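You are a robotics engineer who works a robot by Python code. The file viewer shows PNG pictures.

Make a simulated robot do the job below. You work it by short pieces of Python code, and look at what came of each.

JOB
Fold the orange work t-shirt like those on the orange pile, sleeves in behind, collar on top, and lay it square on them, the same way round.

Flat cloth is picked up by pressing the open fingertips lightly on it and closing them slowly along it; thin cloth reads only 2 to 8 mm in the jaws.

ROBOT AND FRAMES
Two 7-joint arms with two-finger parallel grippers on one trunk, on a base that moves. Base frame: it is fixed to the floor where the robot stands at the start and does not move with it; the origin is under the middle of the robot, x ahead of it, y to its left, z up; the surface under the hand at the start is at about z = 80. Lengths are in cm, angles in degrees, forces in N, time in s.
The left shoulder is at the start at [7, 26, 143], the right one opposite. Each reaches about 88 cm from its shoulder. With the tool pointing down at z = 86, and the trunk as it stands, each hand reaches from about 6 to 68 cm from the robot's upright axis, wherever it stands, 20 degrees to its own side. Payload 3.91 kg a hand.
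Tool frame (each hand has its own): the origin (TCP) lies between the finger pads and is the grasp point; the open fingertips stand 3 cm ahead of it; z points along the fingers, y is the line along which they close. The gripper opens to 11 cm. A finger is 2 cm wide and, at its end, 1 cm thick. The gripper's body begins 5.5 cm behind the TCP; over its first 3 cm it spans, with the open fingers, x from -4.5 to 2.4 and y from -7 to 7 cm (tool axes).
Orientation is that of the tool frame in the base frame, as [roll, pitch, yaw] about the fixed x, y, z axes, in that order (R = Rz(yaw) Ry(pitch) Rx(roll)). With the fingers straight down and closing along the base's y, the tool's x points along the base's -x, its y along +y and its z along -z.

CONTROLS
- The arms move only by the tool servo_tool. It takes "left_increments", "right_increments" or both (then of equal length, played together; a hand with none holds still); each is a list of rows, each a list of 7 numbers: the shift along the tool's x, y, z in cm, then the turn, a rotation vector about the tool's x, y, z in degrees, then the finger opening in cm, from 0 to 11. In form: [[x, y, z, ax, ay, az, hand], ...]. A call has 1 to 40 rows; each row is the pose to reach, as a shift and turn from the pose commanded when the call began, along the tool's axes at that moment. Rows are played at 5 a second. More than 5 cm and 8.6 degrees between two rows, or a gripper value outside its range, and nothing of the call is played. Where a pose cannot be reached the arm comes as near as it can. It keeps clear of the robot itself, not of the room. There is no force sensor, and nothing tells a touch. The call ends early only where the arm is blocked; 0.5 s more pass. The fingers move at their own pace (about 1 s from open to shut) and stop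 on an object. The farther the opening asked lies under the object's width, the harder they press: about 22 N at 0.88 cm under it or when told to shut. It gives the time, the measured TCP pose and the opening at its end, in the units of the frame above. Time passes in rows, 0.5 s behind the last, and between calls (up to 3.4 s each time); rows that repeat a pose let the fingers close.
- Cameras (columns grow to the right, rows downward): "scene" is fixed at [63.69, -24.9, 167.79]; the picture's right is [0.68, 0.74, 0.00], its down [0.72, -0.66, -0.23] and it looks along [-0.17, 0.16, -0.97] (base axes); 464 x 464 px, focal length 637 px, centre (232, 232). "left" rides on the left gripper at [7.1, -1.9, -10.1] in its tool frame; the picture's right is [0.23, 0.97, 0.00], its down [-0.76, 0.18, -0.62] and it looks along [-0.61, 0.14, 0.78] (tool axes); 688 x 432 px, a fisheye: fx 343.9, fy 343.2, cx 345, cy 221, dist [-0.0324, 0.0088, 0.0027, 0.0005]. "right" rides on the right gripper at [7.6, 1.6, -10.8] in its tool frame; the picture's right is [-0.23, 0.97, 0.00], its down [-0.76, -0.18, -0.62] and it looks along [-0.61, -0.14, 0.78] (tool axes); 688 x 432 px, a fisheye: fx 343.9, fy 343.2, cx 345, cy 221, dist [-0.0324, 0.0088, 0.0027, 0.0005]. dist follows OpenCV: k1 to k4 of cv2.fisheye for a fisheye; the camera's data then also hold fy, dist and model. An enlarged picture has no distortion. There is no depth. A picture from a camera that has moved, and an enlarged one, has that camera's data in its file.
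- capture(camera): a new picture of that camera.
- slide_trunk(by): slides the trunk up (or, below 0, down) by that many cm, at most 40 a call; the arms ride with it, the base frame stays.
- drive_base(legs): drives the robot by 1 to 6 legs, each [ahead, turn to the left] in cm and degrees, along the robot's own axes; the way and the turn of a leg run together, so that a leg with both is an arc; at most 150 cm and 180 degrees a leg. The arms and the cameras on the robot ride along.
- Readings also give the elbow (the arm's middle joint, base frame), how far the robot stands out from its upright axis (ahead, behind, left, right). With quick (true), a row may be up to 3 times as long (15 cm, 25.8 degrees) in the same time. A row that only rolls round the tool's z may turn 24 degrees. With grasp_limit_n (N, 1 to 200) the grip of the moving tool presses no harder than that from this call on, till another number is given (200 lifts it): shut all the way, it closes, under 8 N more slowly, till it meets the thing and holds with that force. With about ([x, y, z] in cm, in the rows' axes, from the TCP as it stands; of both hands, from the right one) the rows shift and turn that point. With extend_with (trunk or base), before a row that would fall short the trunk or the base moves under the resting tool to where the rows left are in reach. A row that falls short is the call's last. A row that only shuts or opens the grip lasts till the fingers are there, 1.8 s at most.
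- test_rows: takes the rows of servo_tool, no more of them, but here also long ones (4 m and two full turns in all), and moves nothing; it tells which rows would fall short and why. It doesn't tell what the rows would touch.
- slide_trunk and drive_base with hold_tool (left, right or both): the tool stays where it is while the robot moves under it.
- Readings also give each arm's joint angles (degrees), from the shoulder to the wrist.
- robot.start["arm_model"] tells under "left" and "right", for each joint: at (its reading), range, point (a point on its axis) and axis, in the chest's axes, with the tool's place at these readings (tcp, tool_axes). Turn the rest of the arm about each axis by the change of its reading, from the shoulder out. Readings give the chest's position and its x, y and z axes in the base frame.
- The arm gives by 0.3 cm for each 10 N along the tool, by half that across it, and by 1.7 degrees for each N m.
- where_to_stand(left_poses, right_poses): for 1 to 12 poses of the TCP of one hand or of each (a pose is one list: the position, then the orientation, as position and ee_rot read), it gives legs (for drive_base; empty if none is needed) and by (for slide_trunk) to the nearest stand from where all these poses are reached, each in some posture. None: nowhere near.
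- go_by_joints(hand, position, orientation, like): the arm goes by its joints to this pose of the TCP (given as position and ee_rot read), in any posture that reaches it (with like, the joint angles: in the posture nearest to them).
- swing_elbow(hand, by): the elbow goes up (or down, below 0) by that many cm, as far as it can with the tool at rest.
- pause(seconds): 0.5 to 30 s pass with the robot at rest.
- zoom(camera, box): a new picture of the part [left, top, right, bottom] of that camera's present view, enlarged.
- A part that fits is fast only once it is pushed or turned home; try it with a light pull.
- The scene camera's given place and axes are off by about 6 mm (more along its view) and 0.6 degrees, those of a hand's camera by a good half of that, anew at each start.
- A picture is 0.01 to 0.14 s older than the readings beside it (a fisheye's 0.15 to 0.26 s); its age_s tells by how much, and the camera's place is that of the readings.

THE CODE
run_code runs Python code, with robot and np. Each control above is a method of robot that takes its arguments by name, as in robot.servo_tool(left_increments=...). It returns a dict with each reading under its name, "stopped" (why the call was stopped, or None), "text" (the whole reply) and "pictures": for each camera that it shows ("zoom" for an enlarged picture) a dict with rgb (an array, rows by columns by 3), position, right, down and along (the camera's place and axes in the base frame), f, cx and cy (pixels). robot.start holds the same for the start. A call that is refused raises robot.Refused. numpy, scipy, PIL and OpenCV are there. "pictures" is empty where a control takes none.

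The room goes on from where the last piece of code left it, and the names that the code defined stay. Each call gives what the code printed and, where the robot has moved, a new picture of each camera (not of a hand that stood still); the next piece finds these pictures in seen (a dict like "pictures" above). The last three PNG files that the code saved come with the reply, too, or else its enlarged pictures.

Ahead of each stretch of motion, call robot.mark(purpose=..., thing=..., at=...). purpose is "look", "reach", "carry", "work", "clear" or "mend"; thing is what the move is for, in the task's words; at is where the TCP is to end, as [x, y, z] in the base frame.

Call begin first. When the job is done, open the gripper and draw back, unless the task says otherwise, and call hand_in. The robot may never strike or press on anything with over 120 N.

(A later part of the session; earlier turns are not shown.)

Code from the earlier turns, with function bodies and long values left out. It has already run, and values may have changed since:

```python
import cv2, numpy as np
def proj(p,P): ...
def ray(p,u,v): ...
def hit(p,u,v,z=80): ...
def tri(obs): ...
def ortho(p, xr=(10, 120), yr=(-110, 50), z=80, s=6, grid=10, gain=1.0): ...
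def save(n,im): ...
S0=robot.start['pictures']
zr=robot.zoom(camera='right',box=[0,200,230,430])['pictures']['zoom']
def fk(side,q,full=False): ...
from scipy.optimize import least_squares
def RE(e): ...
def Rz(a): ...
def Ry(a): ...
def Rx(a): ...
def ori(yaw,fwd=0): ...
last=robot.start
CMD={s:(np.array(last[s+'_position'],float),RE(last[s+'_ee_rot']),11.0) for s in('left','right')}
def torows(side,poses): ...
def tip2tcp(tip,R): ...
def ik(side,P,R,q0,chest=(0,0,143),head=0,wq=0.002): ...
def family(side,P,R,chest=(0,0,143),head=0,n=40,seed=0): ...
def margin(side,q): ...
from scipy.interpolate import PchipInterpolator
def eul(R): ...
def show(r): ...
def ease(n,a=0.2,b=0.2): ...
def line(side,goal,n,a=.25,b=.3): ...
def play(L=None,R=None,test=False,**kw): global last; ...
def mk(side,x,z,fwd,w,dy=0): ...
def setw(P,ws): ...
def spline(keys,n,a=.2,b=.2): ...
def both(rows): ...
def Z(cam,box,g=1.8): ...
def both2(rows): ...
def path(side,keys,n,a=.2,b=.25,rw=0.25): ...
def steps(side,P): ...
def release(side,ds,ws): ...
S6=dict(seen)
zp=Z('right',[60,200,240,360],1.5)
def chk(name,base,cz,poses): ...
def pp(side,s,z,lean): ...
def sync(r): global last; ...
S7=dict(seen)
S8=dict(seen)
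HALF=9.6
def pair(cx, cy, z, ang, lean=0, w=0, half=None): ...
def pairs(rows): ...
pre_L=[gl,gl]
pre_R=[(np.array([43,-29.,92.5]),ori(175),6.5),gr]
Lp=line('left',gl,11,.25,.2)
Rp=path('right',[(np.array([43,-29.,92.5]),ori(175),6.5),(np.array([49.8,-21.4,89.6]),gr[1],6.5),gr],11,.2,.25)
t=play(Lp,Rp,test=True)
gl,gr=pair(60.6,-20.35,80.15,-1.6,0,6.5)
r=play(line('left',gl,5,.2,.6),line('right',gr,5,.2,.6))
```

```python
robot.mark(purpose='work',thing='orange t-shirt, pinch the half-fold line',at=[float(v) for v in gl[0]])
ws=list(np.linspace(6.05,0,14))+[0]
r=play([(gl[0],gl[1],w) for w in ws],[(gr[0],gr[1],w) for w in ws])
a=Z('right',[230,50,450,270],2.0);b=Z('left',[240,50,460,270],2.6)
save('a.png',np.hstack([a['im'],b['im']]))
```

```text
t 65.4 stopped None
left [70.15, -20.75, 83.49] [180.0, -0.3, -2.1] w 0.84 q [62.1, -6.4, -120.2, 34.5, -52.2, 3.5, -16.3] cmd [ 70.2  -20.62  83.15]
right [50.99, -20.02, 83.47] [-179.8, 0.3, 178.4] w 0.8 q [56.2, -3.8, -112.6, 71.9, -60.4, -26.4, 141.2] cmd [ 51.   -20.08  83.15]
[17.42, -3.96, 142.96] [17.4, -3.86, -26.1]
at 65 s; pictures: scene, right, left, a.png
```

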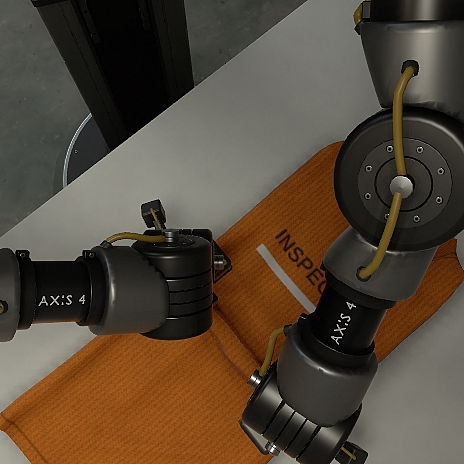

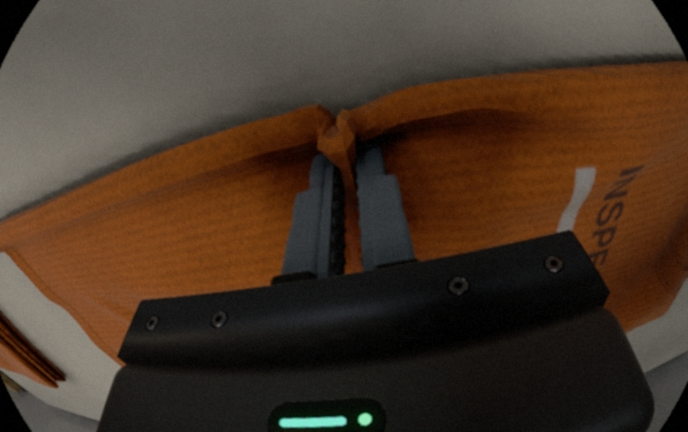

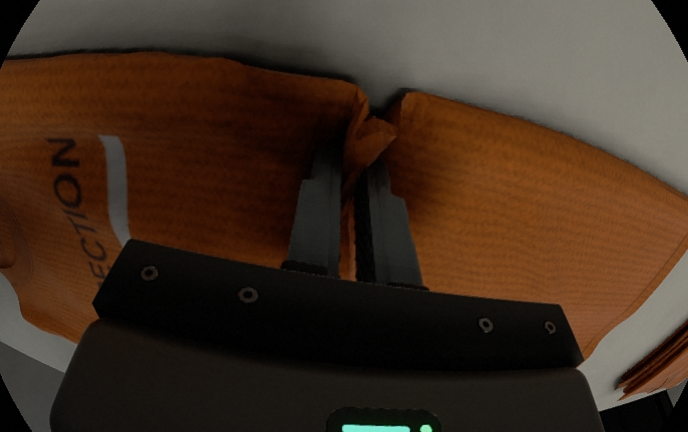

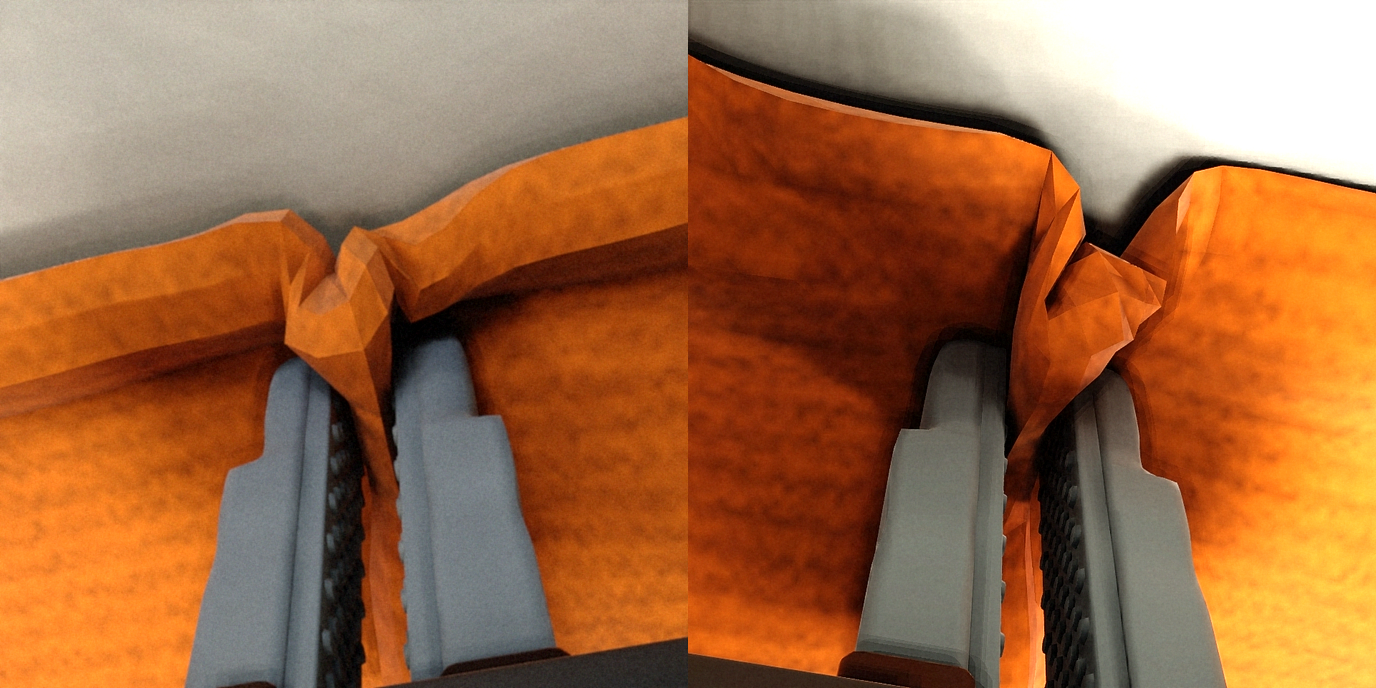

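```python
def pspline(K,n,a=.2,b=.2,rw=0.2):
    K=np.array(K,float);d=np.r_[0,np.cumsum(np.sqrt((np.diff(K[:,:3],axis=0)**2).sum(1)+(rw*np.diff(K[:,3]))**2)+1e-3)]
    return PchipInterpolator(d/d[-1],K)(ease(n,a,b))
K=[(60.6,-20.35,80.15,-1.6,0,0,9.6),(60.6,-20.35,92,-1.6,0,0,9.7),(61.5,-20.35,100,0,0,0,9.7),(62.5,-20.35,106,4,0,0,9.7),(63,-20.35,112,10,0,0,9.7),(62,-20.35,118,22,0,0,9.7),(58,-21,121.5,45,-8,0,9.7),(53.5,-21.6,122,63.9,-15,0,9.7)]
Lp,Rp=pairs(pspline(K,40,.15,.2));print(steps('left',Lp),steps('right',Rp))
t=play(Lp,Rp,test=True)
if 'every row' in t['text']:
    robot.mark(purpose='work',thing='orange t-shirt, lift at the half-fold line',at=[float(v) for v in Lp[-1][0]])
    r=play(Lp,Rp);print('out of reach' in r['text'])
```

```text
(np.float64(1.65), np.float64(5.71)) (np.float64(1.54), np.float64(5.71))
every row is in reach
t 73.7 stopped None
left [58.52, -13.11, 124.91] [-165.2, -0.1, 63.5] w 0.77 q [112.7, 15.0, -105.6, 113.6, -70.4, 30.9, 98.5] cmd [ 58.46 -13.23 124.9 ]
right [49.96, -30.55, 124.93] [165.0, -0.2, -116.3] w 0.73 q [114.4, 14.3, -108.3, 113.6, -67.2, 31.8, 99.7] cmd [ 49.93 -30.65 124.9 ]
[17.58, -3.97, 142.96] [17.4, -3.86, -26.1]
False
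at 74 s; pictures: scene, right, left
```

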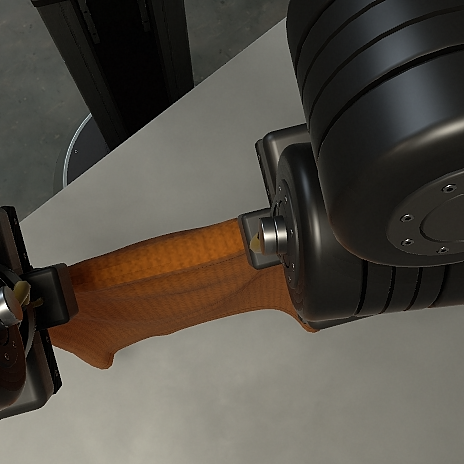

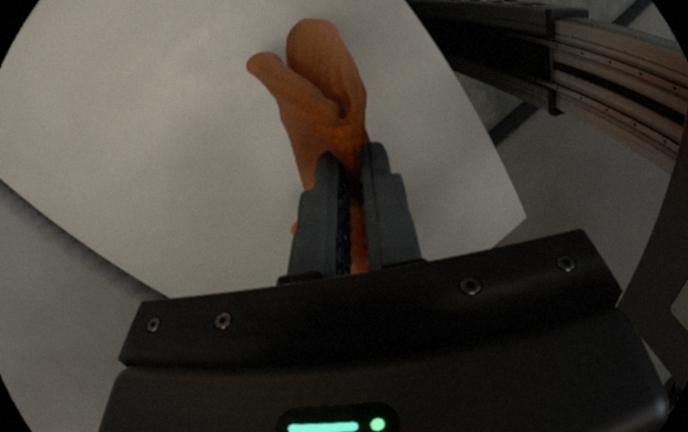

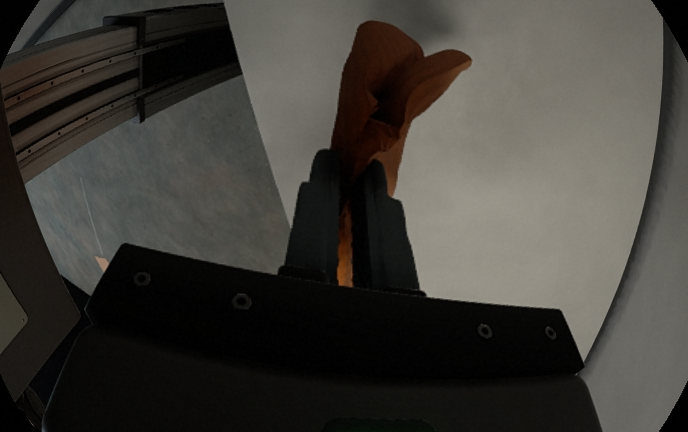

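```python
S9=dict(seen)
a=Z('right',[220,0,430,250],2.0);b=Z('left',[290,0,500,230],2.8);c=Z('scene',[30,150,340,420],1.9)
save('a.png',np.hstack([a['im'],b['im']]));save('b.png',c['im'])
print(last['left_elbow'],last['right_elbow'])
print('hem R',tri([(S9['scene'],106,368),(S9['right'],247,66)]))
print('hem L',tri([(S9['scene'],314,331),(S9['left'],471,63)]))
```

```text
[69.5, 7.2, 156.6] [40.5, -51.5, 157.5]
hem R (array([ 52.42703834, -34.25287774,  92.74861816]), [array([ 0. , -0.1]), array([-0.1,  0. ])])
hem L (array([ 65.82077263, -13.26758355,  90.19683582]), [array([0.9, 0.7]), array([-0.9,  0.2])])
at 78 s; pictures: a.png, b.png
```

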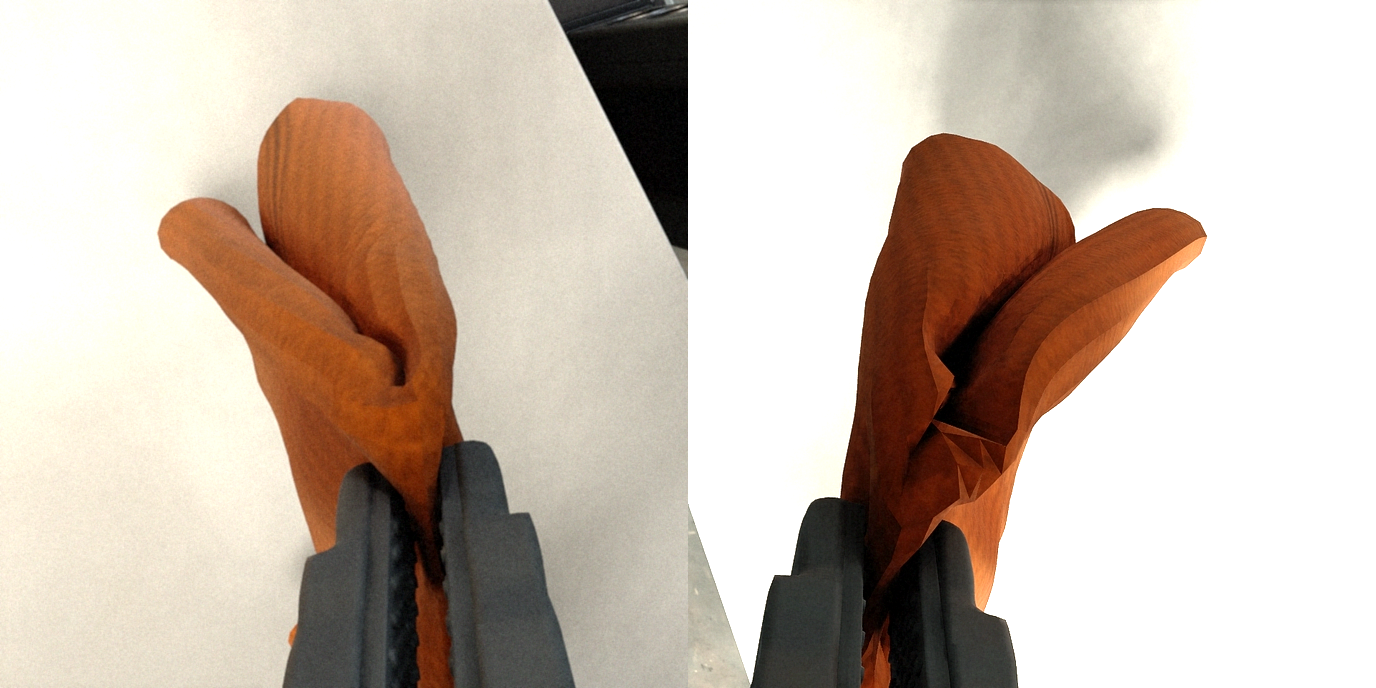

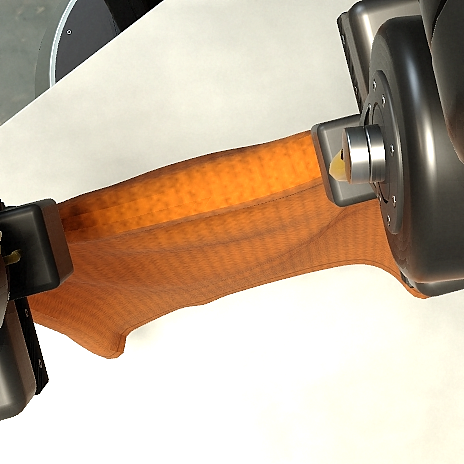

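```python
ims=[ortho(p,xr=(-80,60),yr=(-200,50),z=0,s=3,grid=20,gain=2.0) for p in(S6['right'],S7['right'],S8['right'],S0['scene'])]
save('a.png',np.vstack([np.hstack(ims[:2]),np.hstack(ims[2:])]))
save('b.png',np.vstack([np.hstack([np.clip(S7['right']['rgb']*2.,0,255).astype(np.uint8),np.clip(S8['right']['rgb']*2.,0,255).astype(np.uint8)]),np.hstack([np.clip(S6['left']['rgb']*2.5,0,255).astype(np.uint8),np.clip(S6['right']['rgb']*2.,0,255).astype(np.uint8)])]))
print('desk corner',tri([(zr,308,167),(zp,215,670)]))
for base in[(19,-81.5,-7.5),(22,-81.9,-7.5)]:
  for cz in(135,128):
    for a in[(-2.5,85,-25),(-2.5,85,-35),(-20,103,-25)]:
        chk(a,base,cz,{s:pp(s,*a) for s in('left',)})
chk('start',(6,-79.8,-7.5),133,{s:pp(s,-39,119,-15) for s in('left',)})
chk('mid',(6,-79.8,-7.5),133,{s:pp(s,-18,103,-20) for s in('left',)})
```

```text
desk corner (array([ 108.44619562, -168.08947423,   75.56401572]), [array([-6.1,  3.3]), array([13.2, -9.9])])
(-2.5, 85, -25) (19, -81.5, -7.5) 135 left [ 62. -71. 123.] [  75.  -12. -137.   31.  -70.   46.   47.] m10
(-2.5, 85, -35) (19, -81.5, -7.5) 135 left none
(-20, 103, -25) (19, -81.5, -7.5) 135 left [ 66. -58. 144.] [ 107.    9. -126.  116.  -47.   26.  104.] m21
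(-2.5, 85, -25) (19, -81.5, -7.5) 128 left [ 66. -67. 124.] [  87.   -4. -131.   54.  -67.   42.   59.] m16
(-2.5, 85, -35) (19, -81.5, -7.5) 128 left none
(-20, 103, -25) (19, -81.5, -7.5) 128 left [ 64. -56. 143.] [ 116.   11. -121.  120.  -49.   34.  107.] m24
(-2.5, 85, -25) (22, -81.9, -7.5) 135 left [ 68. -66. 125.] [  78.   -3. -126.   51.  -68.   32.   57.] m16
(-2.5, 85, -35) (22, -81.9, -7.5) 135 left none
(-20, 103, -25) (22, -81.9, -7.5) 135 left [ 69. -59. 145.] [ 107.    8. -126.  122.  -45.   22.  109.] m21
(-2.5, 85, -25) (22, -81.9, -7.5) 128 left [ 69. -64. 125.] [  89.    0. -129.   68.  -62.   36.   68.] m18
(-2.5, 85, -35) (22, -81.9, -7.5) 128 left [ 68. -70. 122.] [  84.   -9. -139.   46.  -71.   57.   52.] m8
(-20, 103, -25) (22, -81.9, -7.5) 128 left [ 69. -55. 137.] [ 106.   15. -106.  125.  -63.   30.  112.] m19
start (6, -79.8, -7.5) 133 left [ 40. -54. 163.] [ 145.    9. -124.  136.  -27.   36.  127.] m8
mid (6, -79.8, -7.5) 133 left [ 53. -60. 143.] [ 109.    3. -131.   86.  -54.   41.   82.] m16
at 78 s; pictures: a.png, b.png
```

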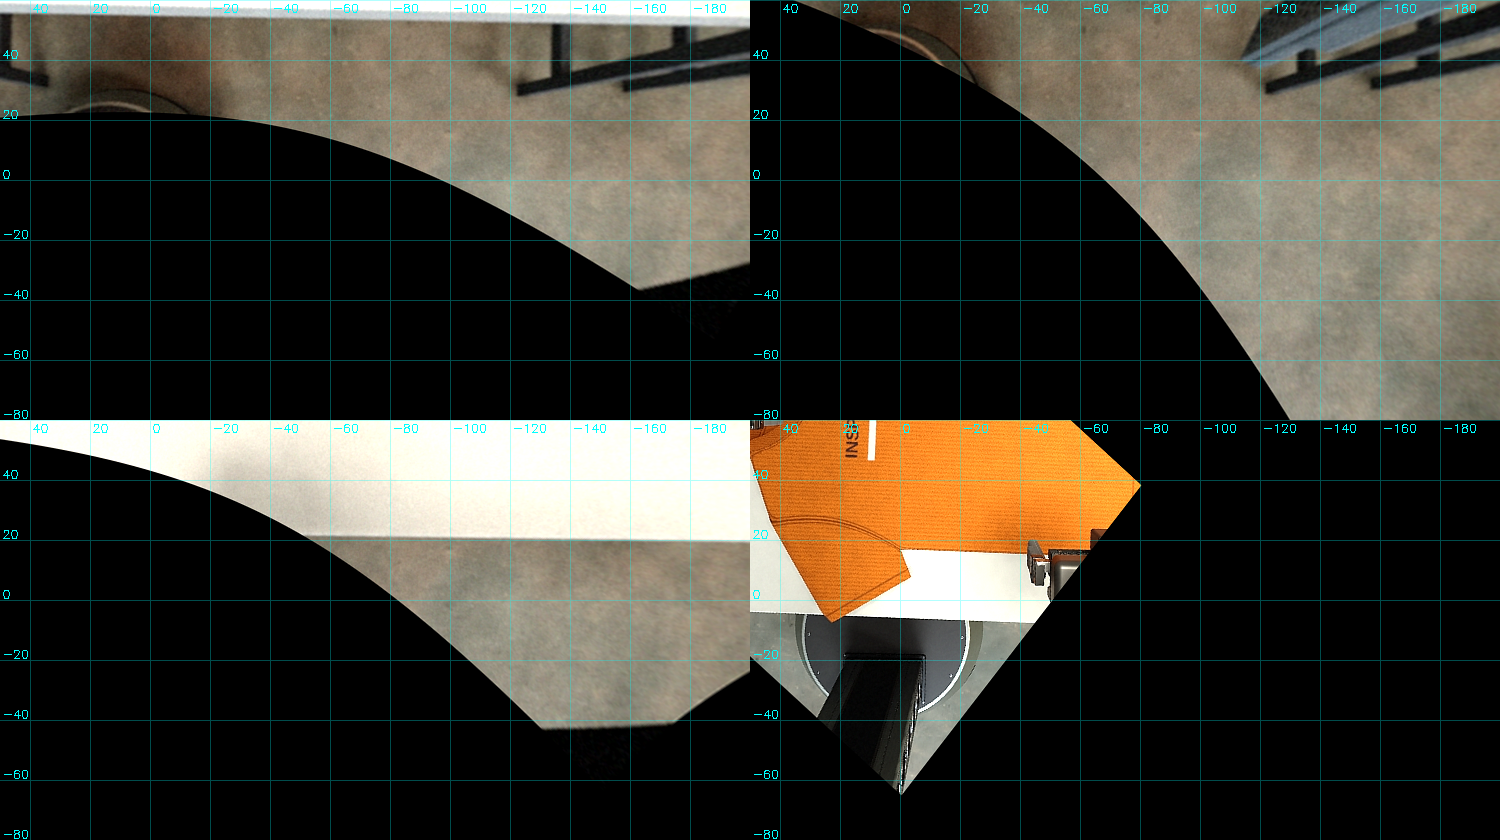

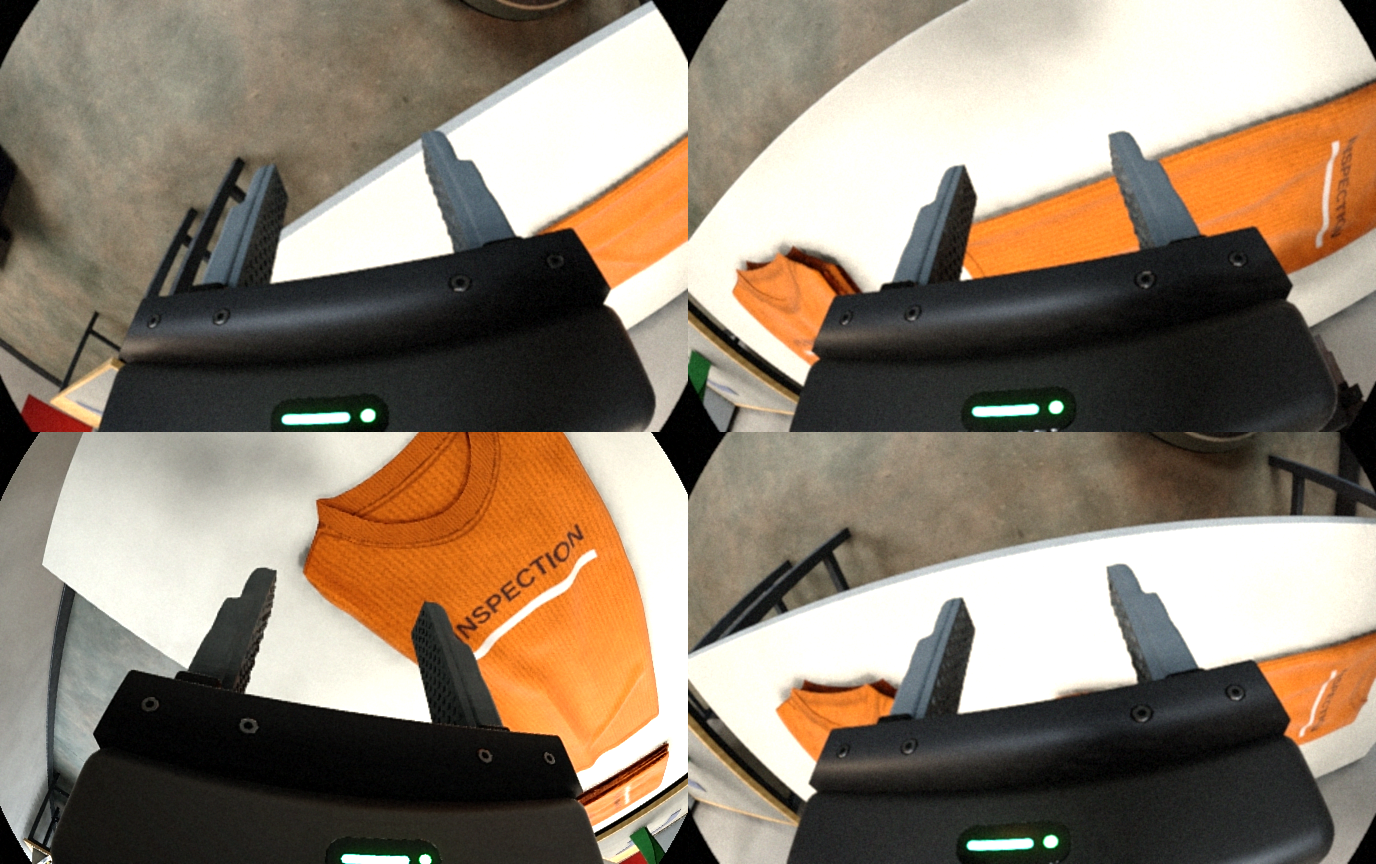

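```python
zf=Z('left',[0,0,300,320],3.0)
save('a.png',np.hstack([zf['im'],cv2.resize(ortho(zf,xr=(-80,60),yr=(-160,20),z=0,s=4,grid=20,gain=3.0),(885,688))]))
def drive_sim(p,legs):
    x,y,h=p;T=[]
    for d,a in legs:
        for i in range(50):
            h+=a/100;x+=d/50*np.cos(np.radians(h));y+=d/50*np.sin(np.radians(h));h+=a/100;T.append((x,y,h))
    return np.array(T)
p0=(17.4,-3.86,-26.1);goal=np.array([3.0,-79.4,-7.5])
def mklegs(v): return [[-22,-15],[12,v[0]],[v[1],0],[8,-7.5-(-26.1-15+v[0])]]
s=least_squares(lambda v:drive_sim(p0,mklegs(v))[-1,:2]-goal[:2],[-52,70]);legs=np.round(mklegs(s.x),1).tolist();print(legs)
T=drive_sim(p0,legs);print(T[49::50].round(1))
def w(T,rel): return np.c_[T[:,0]+rel[0]*np.cos(np.radians(T[:,2]))-rel[1]*np.sin(np.radians(T[:,2])),T[:,1]+rel[0]*np.sin(np.radians(T[:,2]))+rel[1]*np.cos(np.radians(T[:,2]))]
for n,rel in[('elbow',(42,33)),('wrist',(47,12)),('fore',(45,22))]: print(n,np.linalg.norm(w(T,rel)-[63.7,-24.9],axis=1).min().round(1),np.linalg.norm(w(T,rel)-[63.7,-24.9],axis=1)[0].round(1))
print('foot',np.linalg.norm(T[:,:2]-[31,34],axis=1).min(),'column',max(w(T,r_)[:,0].max() for r_ in[(-3.6,12),(-22,12),(-3.6,-14)]))
```

```text
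[[-22.0, -15.0], [12.0, -53.0], [71.5, 0.0], [8.0, 86.6]]
[[ -0.9   8.3 -41.1]
 [  3.5  -2.4 -94.1]
 [ -1.6 -73.7 -94.1]
 [  3.  -79.4  -7.5]]
elbow 14.5 32.6
wrist 10.9 11.1
fore 19.8 21.2
foot 39.759062299616694 column 19.11643580708286
at 78 s; pictures: a.png
```

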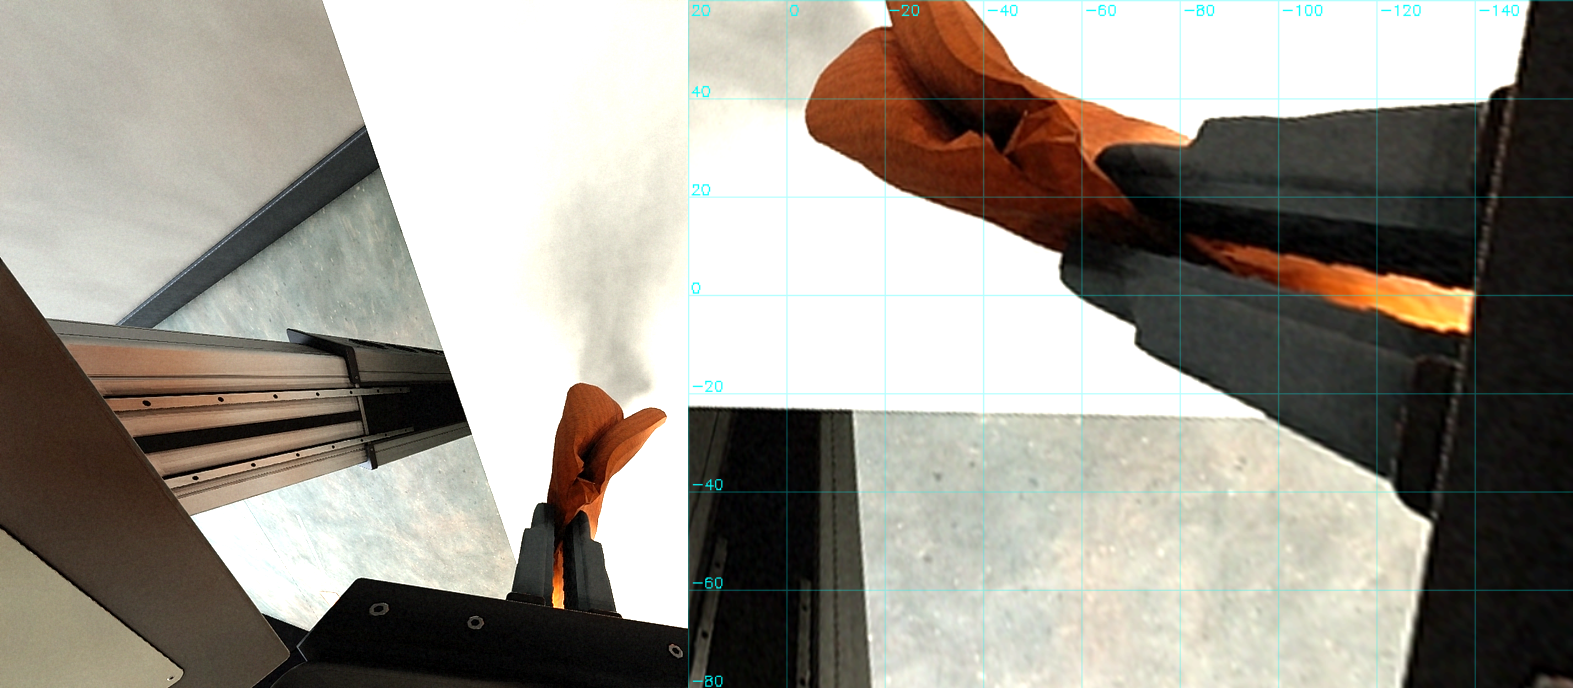

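```python
goal=np.array([-5.5,-78.3,-7.5])
def mklegs(v): return [[-22,-15],[10,v[0]],[v[1],0],[8,-7.5-(-26.1-15+v[0])]]
s=least_squares(lambda v:drive_sim(p0,mklegs(v))[-1,:2]-goal[:2],[-52,70]);legs=np.round(mklegs(s.x),1).tolist();print(legs)
T=drive_sim(p0,legs);print(T[49::50].round(1))
print([np.linalg.norm(w(T,rel)-[63.7,-24.9],axis=1).min().round(1) for rel in[(42,33),(47,12),(45,22)]])
robot.mark(purpose='carry',thing='orange t-shirt, to the orange pile',at=[36,-74.2,125])
r=robot.drive_base(legs=legs);sync(r);show(r);print(r['text'])
```

```text
[[-22.0, -15.0], [10.0, -58.5], [72.8, 0.0], [8.0, 92.1]]
[[ -0.9   8.3 -41.1]
 [  2.3  -0.7 -99.6]
 [ -9.8 -72.5 -99.6]
 [ -5.5 -78.3  -7.5]]
[np.float64(15.6), np.float64(10.9), np.float64(20.3)]
t 90.4 stopped None
left [36.99, -73.34, 124.88] [-165.0, 0.1, 83.1] w 0.73 q [113.2, 15.0, -106.6, 113.7, -69.1, 31.3, 98.6] cmd [ 36.99 -73.34 124.88]
right [34.82, -92.67, 124.9] [164.9, -0.2, -96.2] w 0.73 q [114.3, 14.3, -108.2, 113.5, -67.4, 31.8, 99.2] cmd [ 34.82 -92.67 124.9 ]
[-4.6, -78.52, 142.96] [-4.64, -78.44, -6.1]
time: 90.4
left_position: [36.99, -73.34, 124.88]
left_ee_rot: [-165.0, 0.1, 83.1]
left_width: 0.73
left_joint angles: [113.2, 15.0, -106.6, 113.7, -69.1, 31.3, 98.6]
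left_elbow: [40.4, -50.4, 156.9]
right_position: [34.82, -92.67, 124.9]
right_ee_rot: [164.9, -0.2, -96.2]
right_width: 0.73
right_joint angles: [114.3, 14.3, -108.2, 113.5, -67.4, 31.8, 99.2]
right_elbow: [32.9, -115.5, 157.5]
trunk travel left (down, up): [-94.0, 0.0]
robot x, y, heading: [-4.64, -78.44, -6.1]
stands out: [51.0, 28.0, 40.0, 39.0]
chest position: [-4.6, -78.52, 142.96]
chest axes: [[0.9937, -0.1121, -0.0005], [0.1121, 0.9937, -0.0001], [0.0005, 0.0, 1.0]]
at 91 s; pictures: scene, right, left
```

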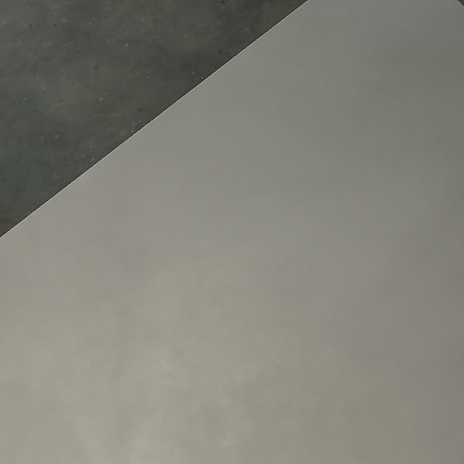

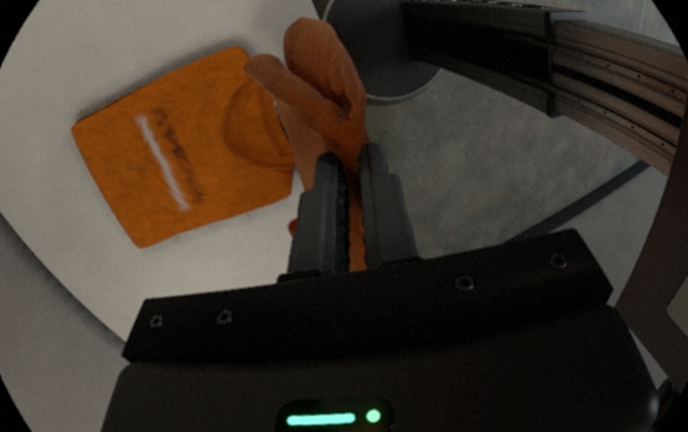

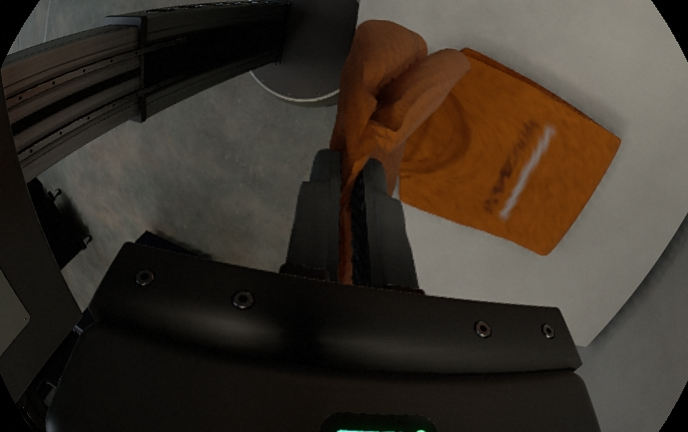

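```python
S10=dict(seen)
pa=Z('right',[60,20,320,280],1.6);pb=Z('left',[380,20,640,280],2.2)
save('a.png',np.hstack([pa['im'],pb['im']]))
save('b.png',np.hstack([ortho(p,xr=(28,80),yr=(-110,-62),z=83.2,s=14,grid=5,gain=g) for p,g in((pa,1.6),(pb,2.2))]))
```

```text
at 91 s; pictures: a.png, b.png
```

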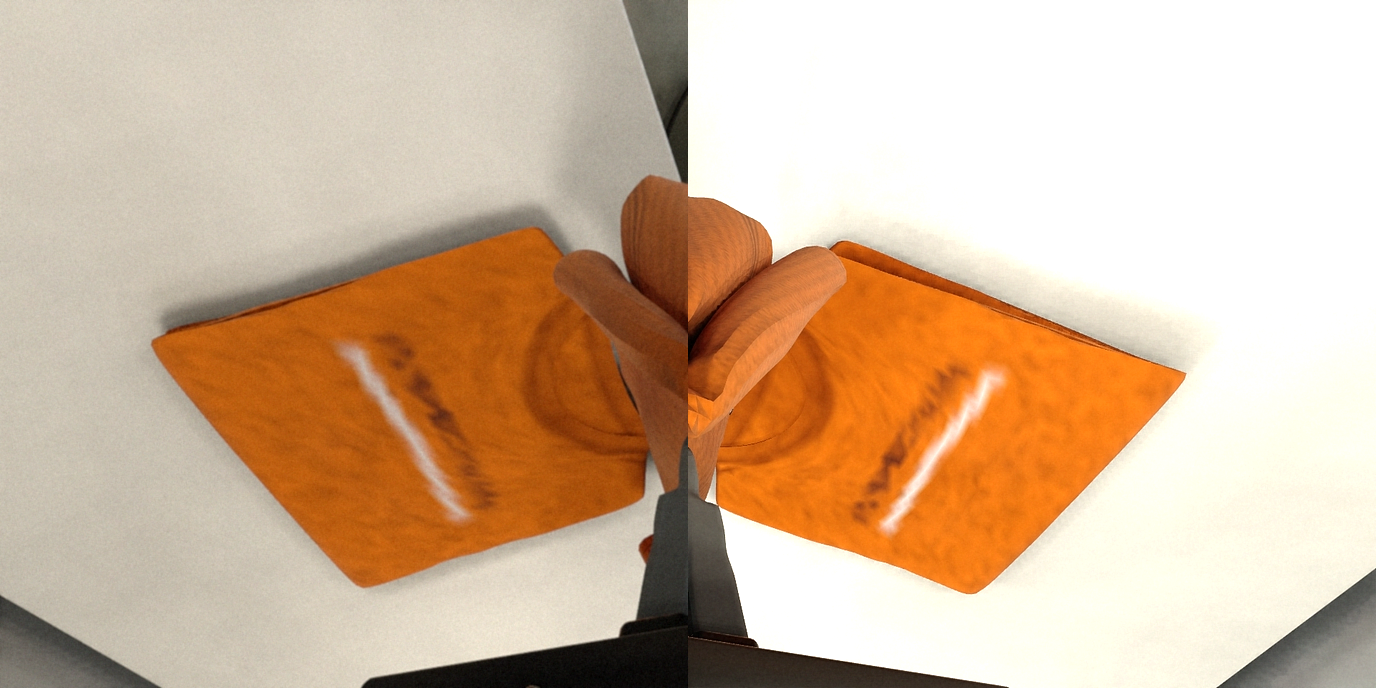

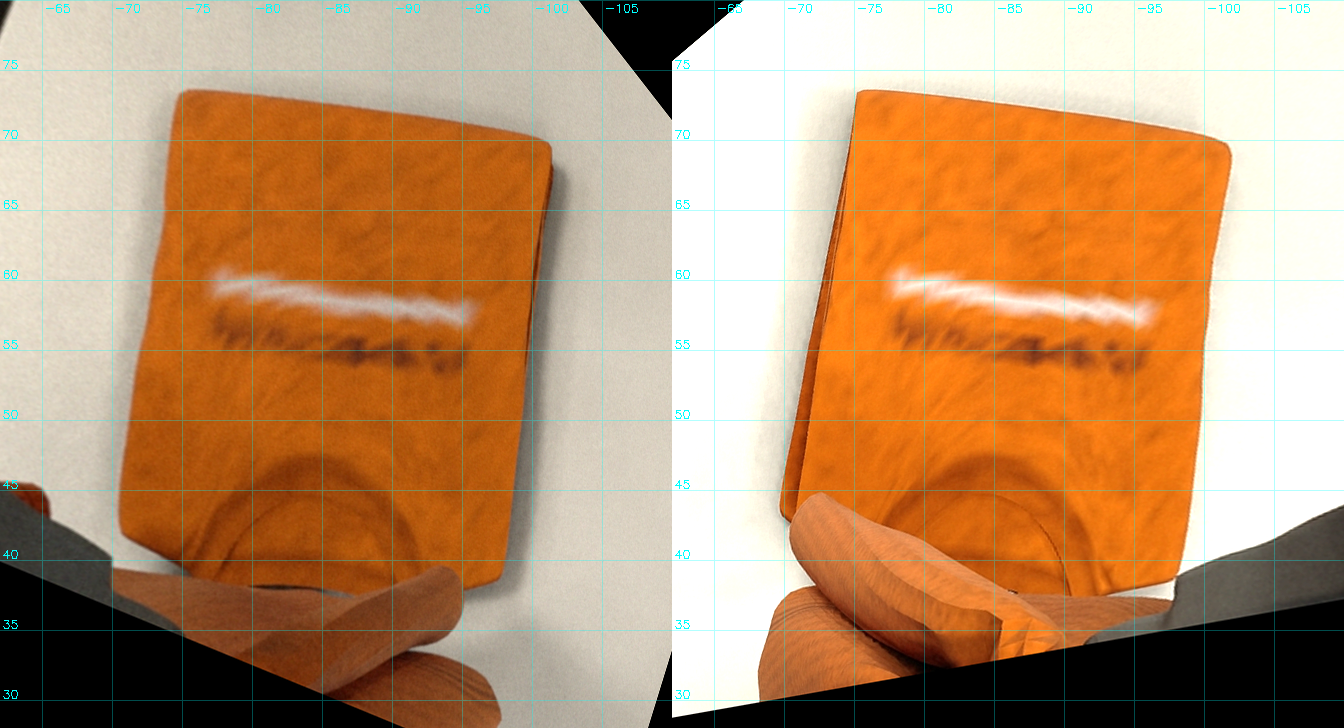

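```python
ANG=-7.6;F0=np.array([72.0,-88.3]);U=np.array([np.cos(np.radians(ANG)),np.sin(np.radians(ANG))]);V=np.array([-U[1],U[0]])
def onpile(s,z,lean,w=0,lat=0,da=0,half=9.7):
    c=F0+s*U+lat*V;return (c[0],c[1],z,ANG+90+da,lean,w,half)
def now():
    tl=CMD['left'][0]+3*CMD['left'][1][:,2];tr=CMD['right'][0]+3*CMD['right'][1][:,2];c=(tl+tr)/2;d=tl-tr
    return dict(s=(c[:2]-F0)@U,lat=(c[:2]-F0)@V,z=c[2],da=np.degrees(np.arctan2(d[1],d[0]))-90-ANG,half=np.linalg.norm(d)/2)
robot.mark(purpose='carry',thing='orange t-shirt, onto the orange pile',at=[54.4,-76.2,106.5])
r=robot.slide_trunk(by=-6.0);sync(r);show(r);n0=now();print(n0)
K=[onpile(n0['s'],n0['z'],-15,0,n0['lat'],n0['da']),onpile(-35,114.0,-15,0,.1,.3),onpile(-29,110.8,-16),onpile(-20,103.8,-20)]
Lp,Rp=pairs(pspline(K,17,.25,.25));print(steps('left',Lp),steps('right',Rp))
t=play(Lp,Rp,test=True)
if 'every row' in t['text']:
    r=play(Lp,Rp);print('out of reach' in r['text'])
```

```text
t 92.1 stopped None
left [36.85, -73.35, 118.9] [-165.0, 0.1, 83.1] w 0.73 q [113.3, 15.0, -106.6, 113.8, -69.0, 31.2, 98.7] cmd [ 36.85 -73.35 118.9 ]
right [34.74, -92.66, 118.94] [164.9, -0.2, -96.2] w 0.73 q [114.3, 14.3, -108.2, 113.5, -67.4, 31.8, 99.2] cmd [ 34.74 -92.66 118.94]
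[-4.7, -78.52, 136.95] [-4.64, -78.44, -6.2]
{'s': np.float64(-37.365941529765045), 'lat': np.float64(0.438271367317295), 'z': np.float64(116.02291334401525), 'da': np.float64(1.349176557413335), 'half': np.float64(9.71976229807924)}
(np.float64(1.57), np.float64(0.61)) (np.float64(1.57), np.float64(0.61))
every row is in reach
t 96.5 stopped None
left [54.56, -76.23, 106.61] [-160.1, 0.0, 82.1] w 0.73 q [97.5, -9.7, -139.4, 46.7, -67.9, 55.4, 53.8] cmd [ 54.48 -76.18 106.62]
right [51.94, -95.42, 106.59] [160.1, -0.1, -97.6] w 0.73 q [98.4, -5.7, -136.3, 52.1, -67.2, 51.7, 57.7] cmd [ 51.91 -95.41 106.62]
[-4.62, -78.55, 136.95] [-4.64, -78.44, -6.2]
False
at 97 s; pictures: scene, right, left
```

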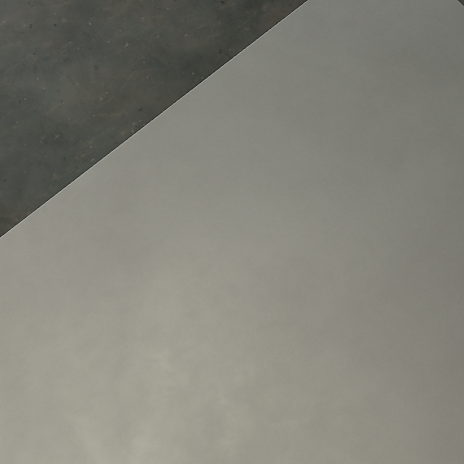

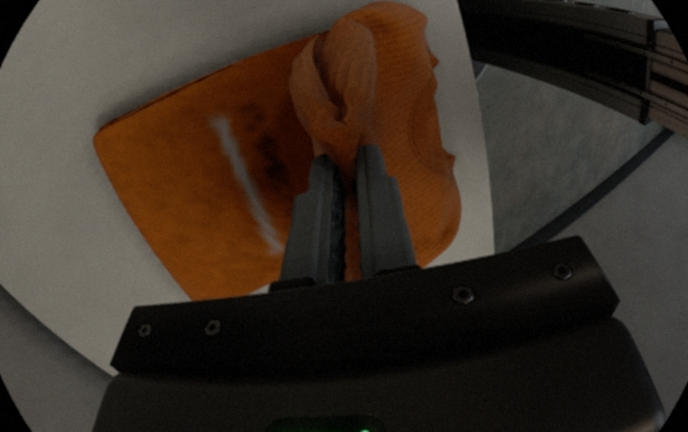

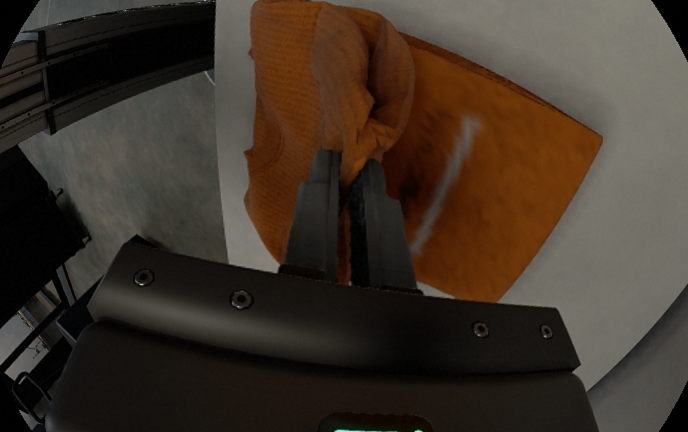

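```python
S11=dict(seen)
pa=Z('right',[250,0,500,290],2.0);pb=Z('left',[210,0,460,290],2.4)
save('a.png',np.hstack([pa['im'],pb['im']]))
save('b.png',np.hstack([ortho(p,xr=(24,80),yr=(-110,-62),z=83.5,s=13,grid=5,gain=g) for p,g in((S11['right'],1.9),(S11['left'],2.2))]))
print('tipL',tri([(S11['right'],455,157),(S11['left'],248,54)]))
print('tipR',tri([(S11['right'],438,62),(S11['left'],244,153)]))
```

```text
tipL (array([ 32.53393055, -75.4924557 ,  80.71258735]), [array([-0.6,  0. ]), array([-0.7,  0. ])])
tipR (array([ 31.5866434 , -89.61608965,  80.47537562]), [array([-0.7,  0.1]), array([-0.6,  0. ])])
at 97 s; pictures: a.png, b.png
```

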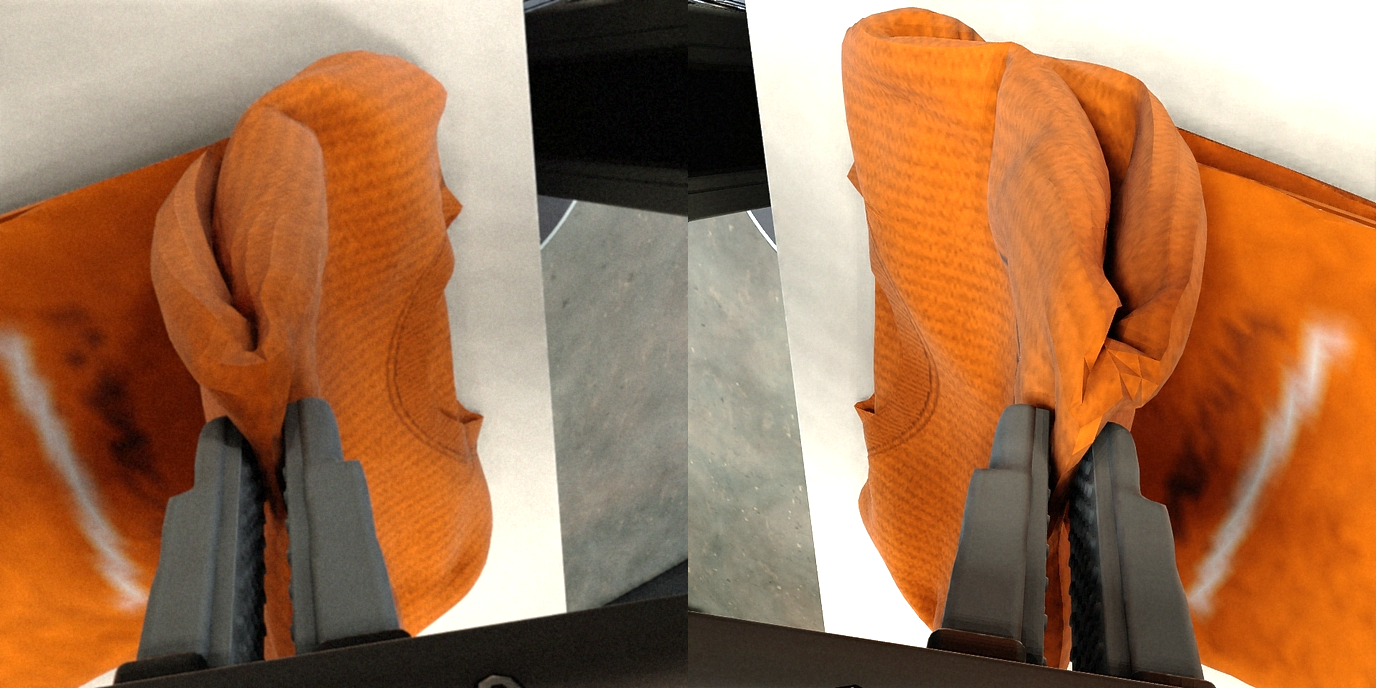

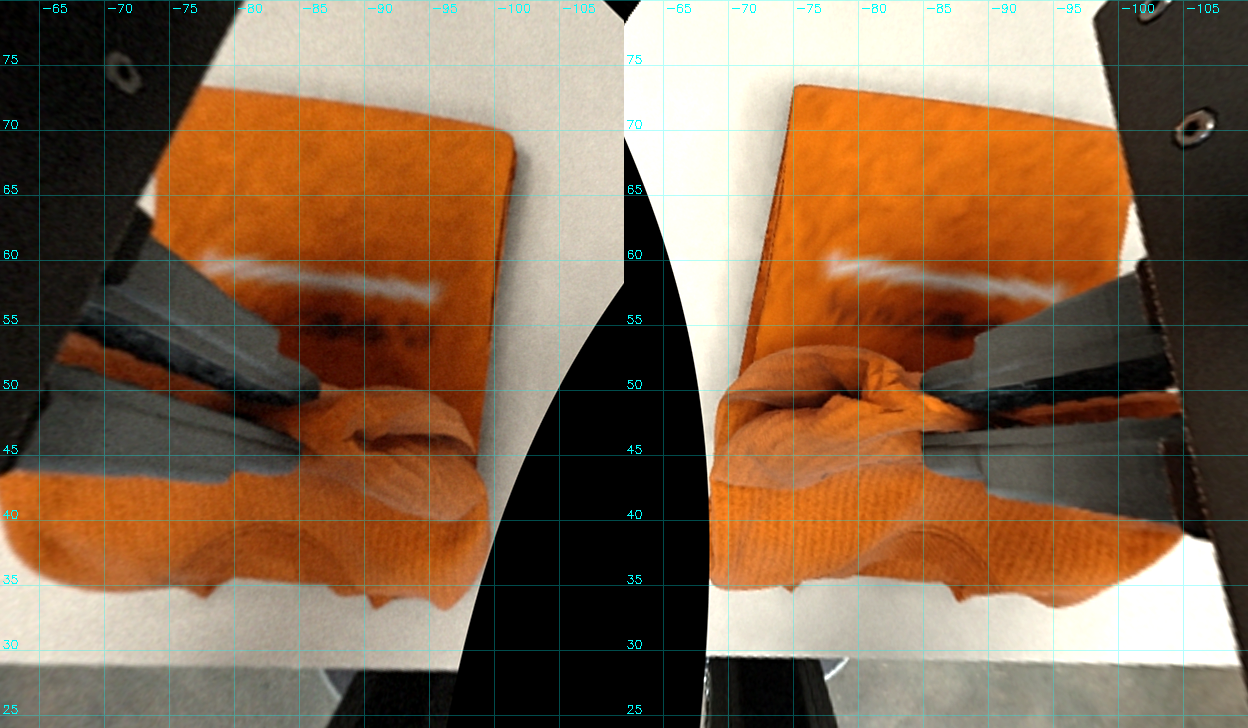

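```python
robot.mark(purpose='carry',thing='orange t-shirt, onto the orange pile',at=[72.2,-78.5,88.3])
r=robot.drive_base(legs=[[25.5,-1.5]],hold_tool='both');sync(r);show(r);print(r['text']);n0=now();print(n0)
for le in(-25,-30,-35):
    K=[onpile(-11,95.2,(le-20)/2),onpile(-2.5,86.0,le),onpile(0.5,90.5,le,4),onpile(0,100,-10,4)]
    a,b=pairs(K);print(le);t=play(a,b,test=True)
```

```text
t 102.5 stopped None
left [54.75, -76.23, 106.63] [-159.9, 0.2, 82.1] w 0.73 q [95.8, 14.4, -109.7, 123.0, -65.6, 14.1, 107.3] cmd [ 54.75 -76.23 106.63]
right [52.14, -95.44, 106.6] [160.2, 0.1, -97.7] w 0.73 q [96.9, 12.4, -111.1, 122.2, -63.7, 14.4, 108.0] cmd [ 52.14 -95.44 106.6 ]
[20.82, -81.75, 136.99] [20.82, -81.44, -8.0]
time: 102.5
left_position: [54.75, -76.23, 106.63]
left_ee_rot: [-159.9, 0.2, 82.1]
left_width: 0.73
left_joint angles: [95.8, 14.4, -109.7, 123.0, -65.6, 14.1, 107.3]
left_elbow: [69.2, -55.6, 139.7]
right_position: [52.14, -95.44, 106.6]
right_ee_rot: [160.2, 0.1, -97.7]
right_width: 0.73
right_joint angles: [96.9, 12.4, -111.1, 122.2, -63.7, 14.4, 108.0]
right_elbow: [60.5, -118.9, 140.4]
trunk travel left (down, up): [-88.0, 6.0]
robot x, y, heading: [20.82, -81.44, -8.0]
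stands out: [51.0, 28.0, 40.0, 39.0]
chest position: [20.82, -81.75, 136.99]
chest axes: [[0.9904, -0.1384, -0.0001], [0.1384, 0.9904, -0.0001], [0.0001, 0.0, 1.0]]
{'s': np.float64(-19.741626380010068), 'lat': np.float64(-0.009538910080212189), 'z': np.float64(103.79504819991641), 'da': np.float64(-0.09348882564500549), 'half': np.float64(9.687680941507931)}
-25
every row is in reach
-30
left hand would fall short: row 3 (row 3: joint 3 at its end (1 is at the shoulder); short by 2.7 cm and 0.0 degrees; another posture of the arm reaches the last pose; with extend_with the robot looks for a place from which the rows are in reach)
right hand would fall short: row 3 (row 3: joint 3 at its end (1 is at the shoulder); short by 4.6 cm and 0.0 degrees; another posture of the arm reaches the last pose; with extend_with the robot looks for a place from which the rows are in reach)
-35
left hand would fall short: row 2, 3 (row 2: joint 3 at its end (1 is at the shoulder); short by 1.8 cm and 1.0 degrees; another posture of the arm reaches the last pose; with extend_with the robot looks for a place from which the rows are in reach)
right hand would fall short: row 2, 3 (row 2: joint 3 at its end (1 is at the shoulder); short by 2.2 cm and 1.0 degrees; another posture of the arm reaches the last pose; with extend_with the robot looks for a place from which the rows are in reach)
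at 103 s; pictures: scene
```

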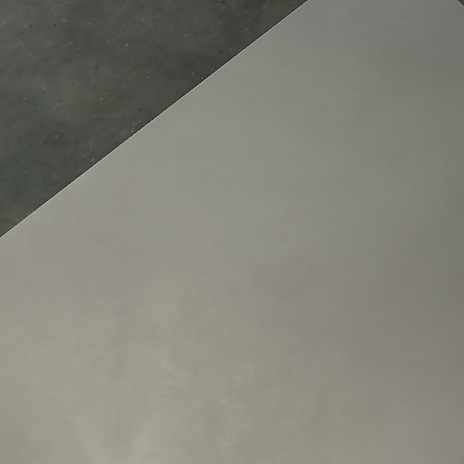

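```python
K=[onpile(n0['s'],n0['z'],-20,0,n0['lat'],n0['da']),onpile(-11,95.6,-23),onpile(-5,89.2,-26),onpile(-2.1,86.0,-27)]
Lp,Rp=pairs(pspline(K,20,.2,.3));print(steps('left',Lp),steps('right',Rp))
t=play(Lp,Rp,test=True)
if 'every row' in t['text']:
    r=play(Lp,Rp);print('out of reach' in r['text'])
```

```text
(np.float64(1.56), np.float64(0.57)) (np.float64(1.56), np.float64(0.57))
every row is in reach
t 107.0 stopped None
left [72.53, -78.55, 88.7] [-153.2, 0.1, 82.2] w 0.77 q [76.8, -7.8, -137.6, 42.5, -62.4, 44.7, 55.9] cmd [ 72.55 -78.59  88.67]
right [69.92, -97.8, 88.68] [153.3, -0.1, -97.8] w 0.73 q [75.2, -10.6, -137.6, 36.8, -65.8, 46.0, 52.5] cmd [ 69.99 -97.82  88.67]
[20.8, -81.73, 137.02] [20.81, -81.44, -8.0]
False
at 107 s; pictures: scene, right, left
```

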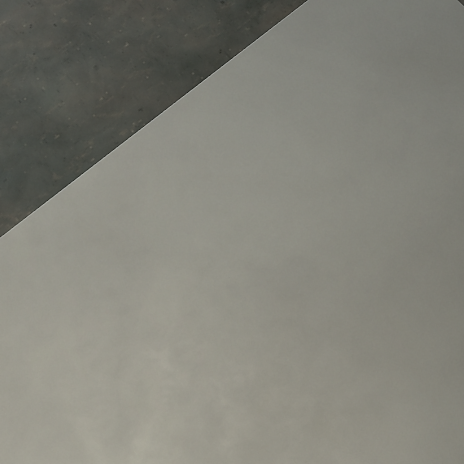

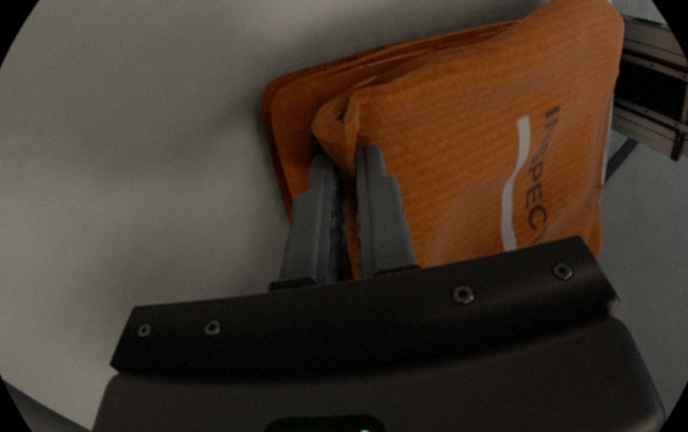

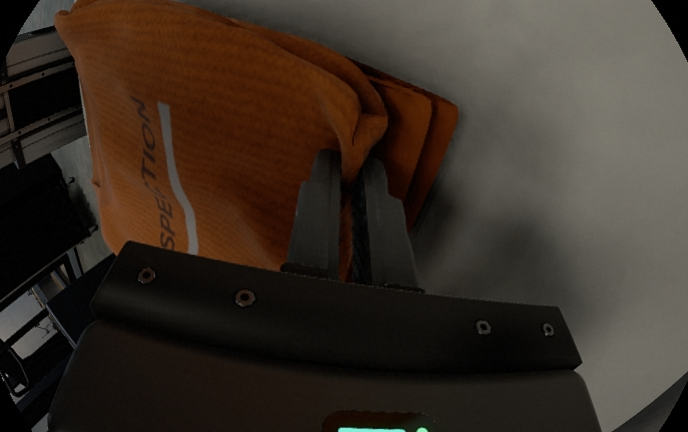

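```python
S12=dict(seen)
pa=Z('right',[420,0,660,280],2.2);pb=Z('left',[30,0,270,280],2.8)
pc=Z('right',[240,0,500,240],2.2);pd=Z('left',[220,0,480,250],2.8)
save('a.png',np.hstack([pa['im'],pb['im']]));save('b.png',np.hstack([pc['im'],pd['im']]))
save('c.png',np.hstack([ortho(p,xr=(24,80),yr=(-110,-62),z=85.5,s=13,grid=5,gain=g) for p,g in((S12['right'],2.2),(S12['left'],2.6))]))
```

```text
at 107 s; pictures: a.png, b.png, c.png
```

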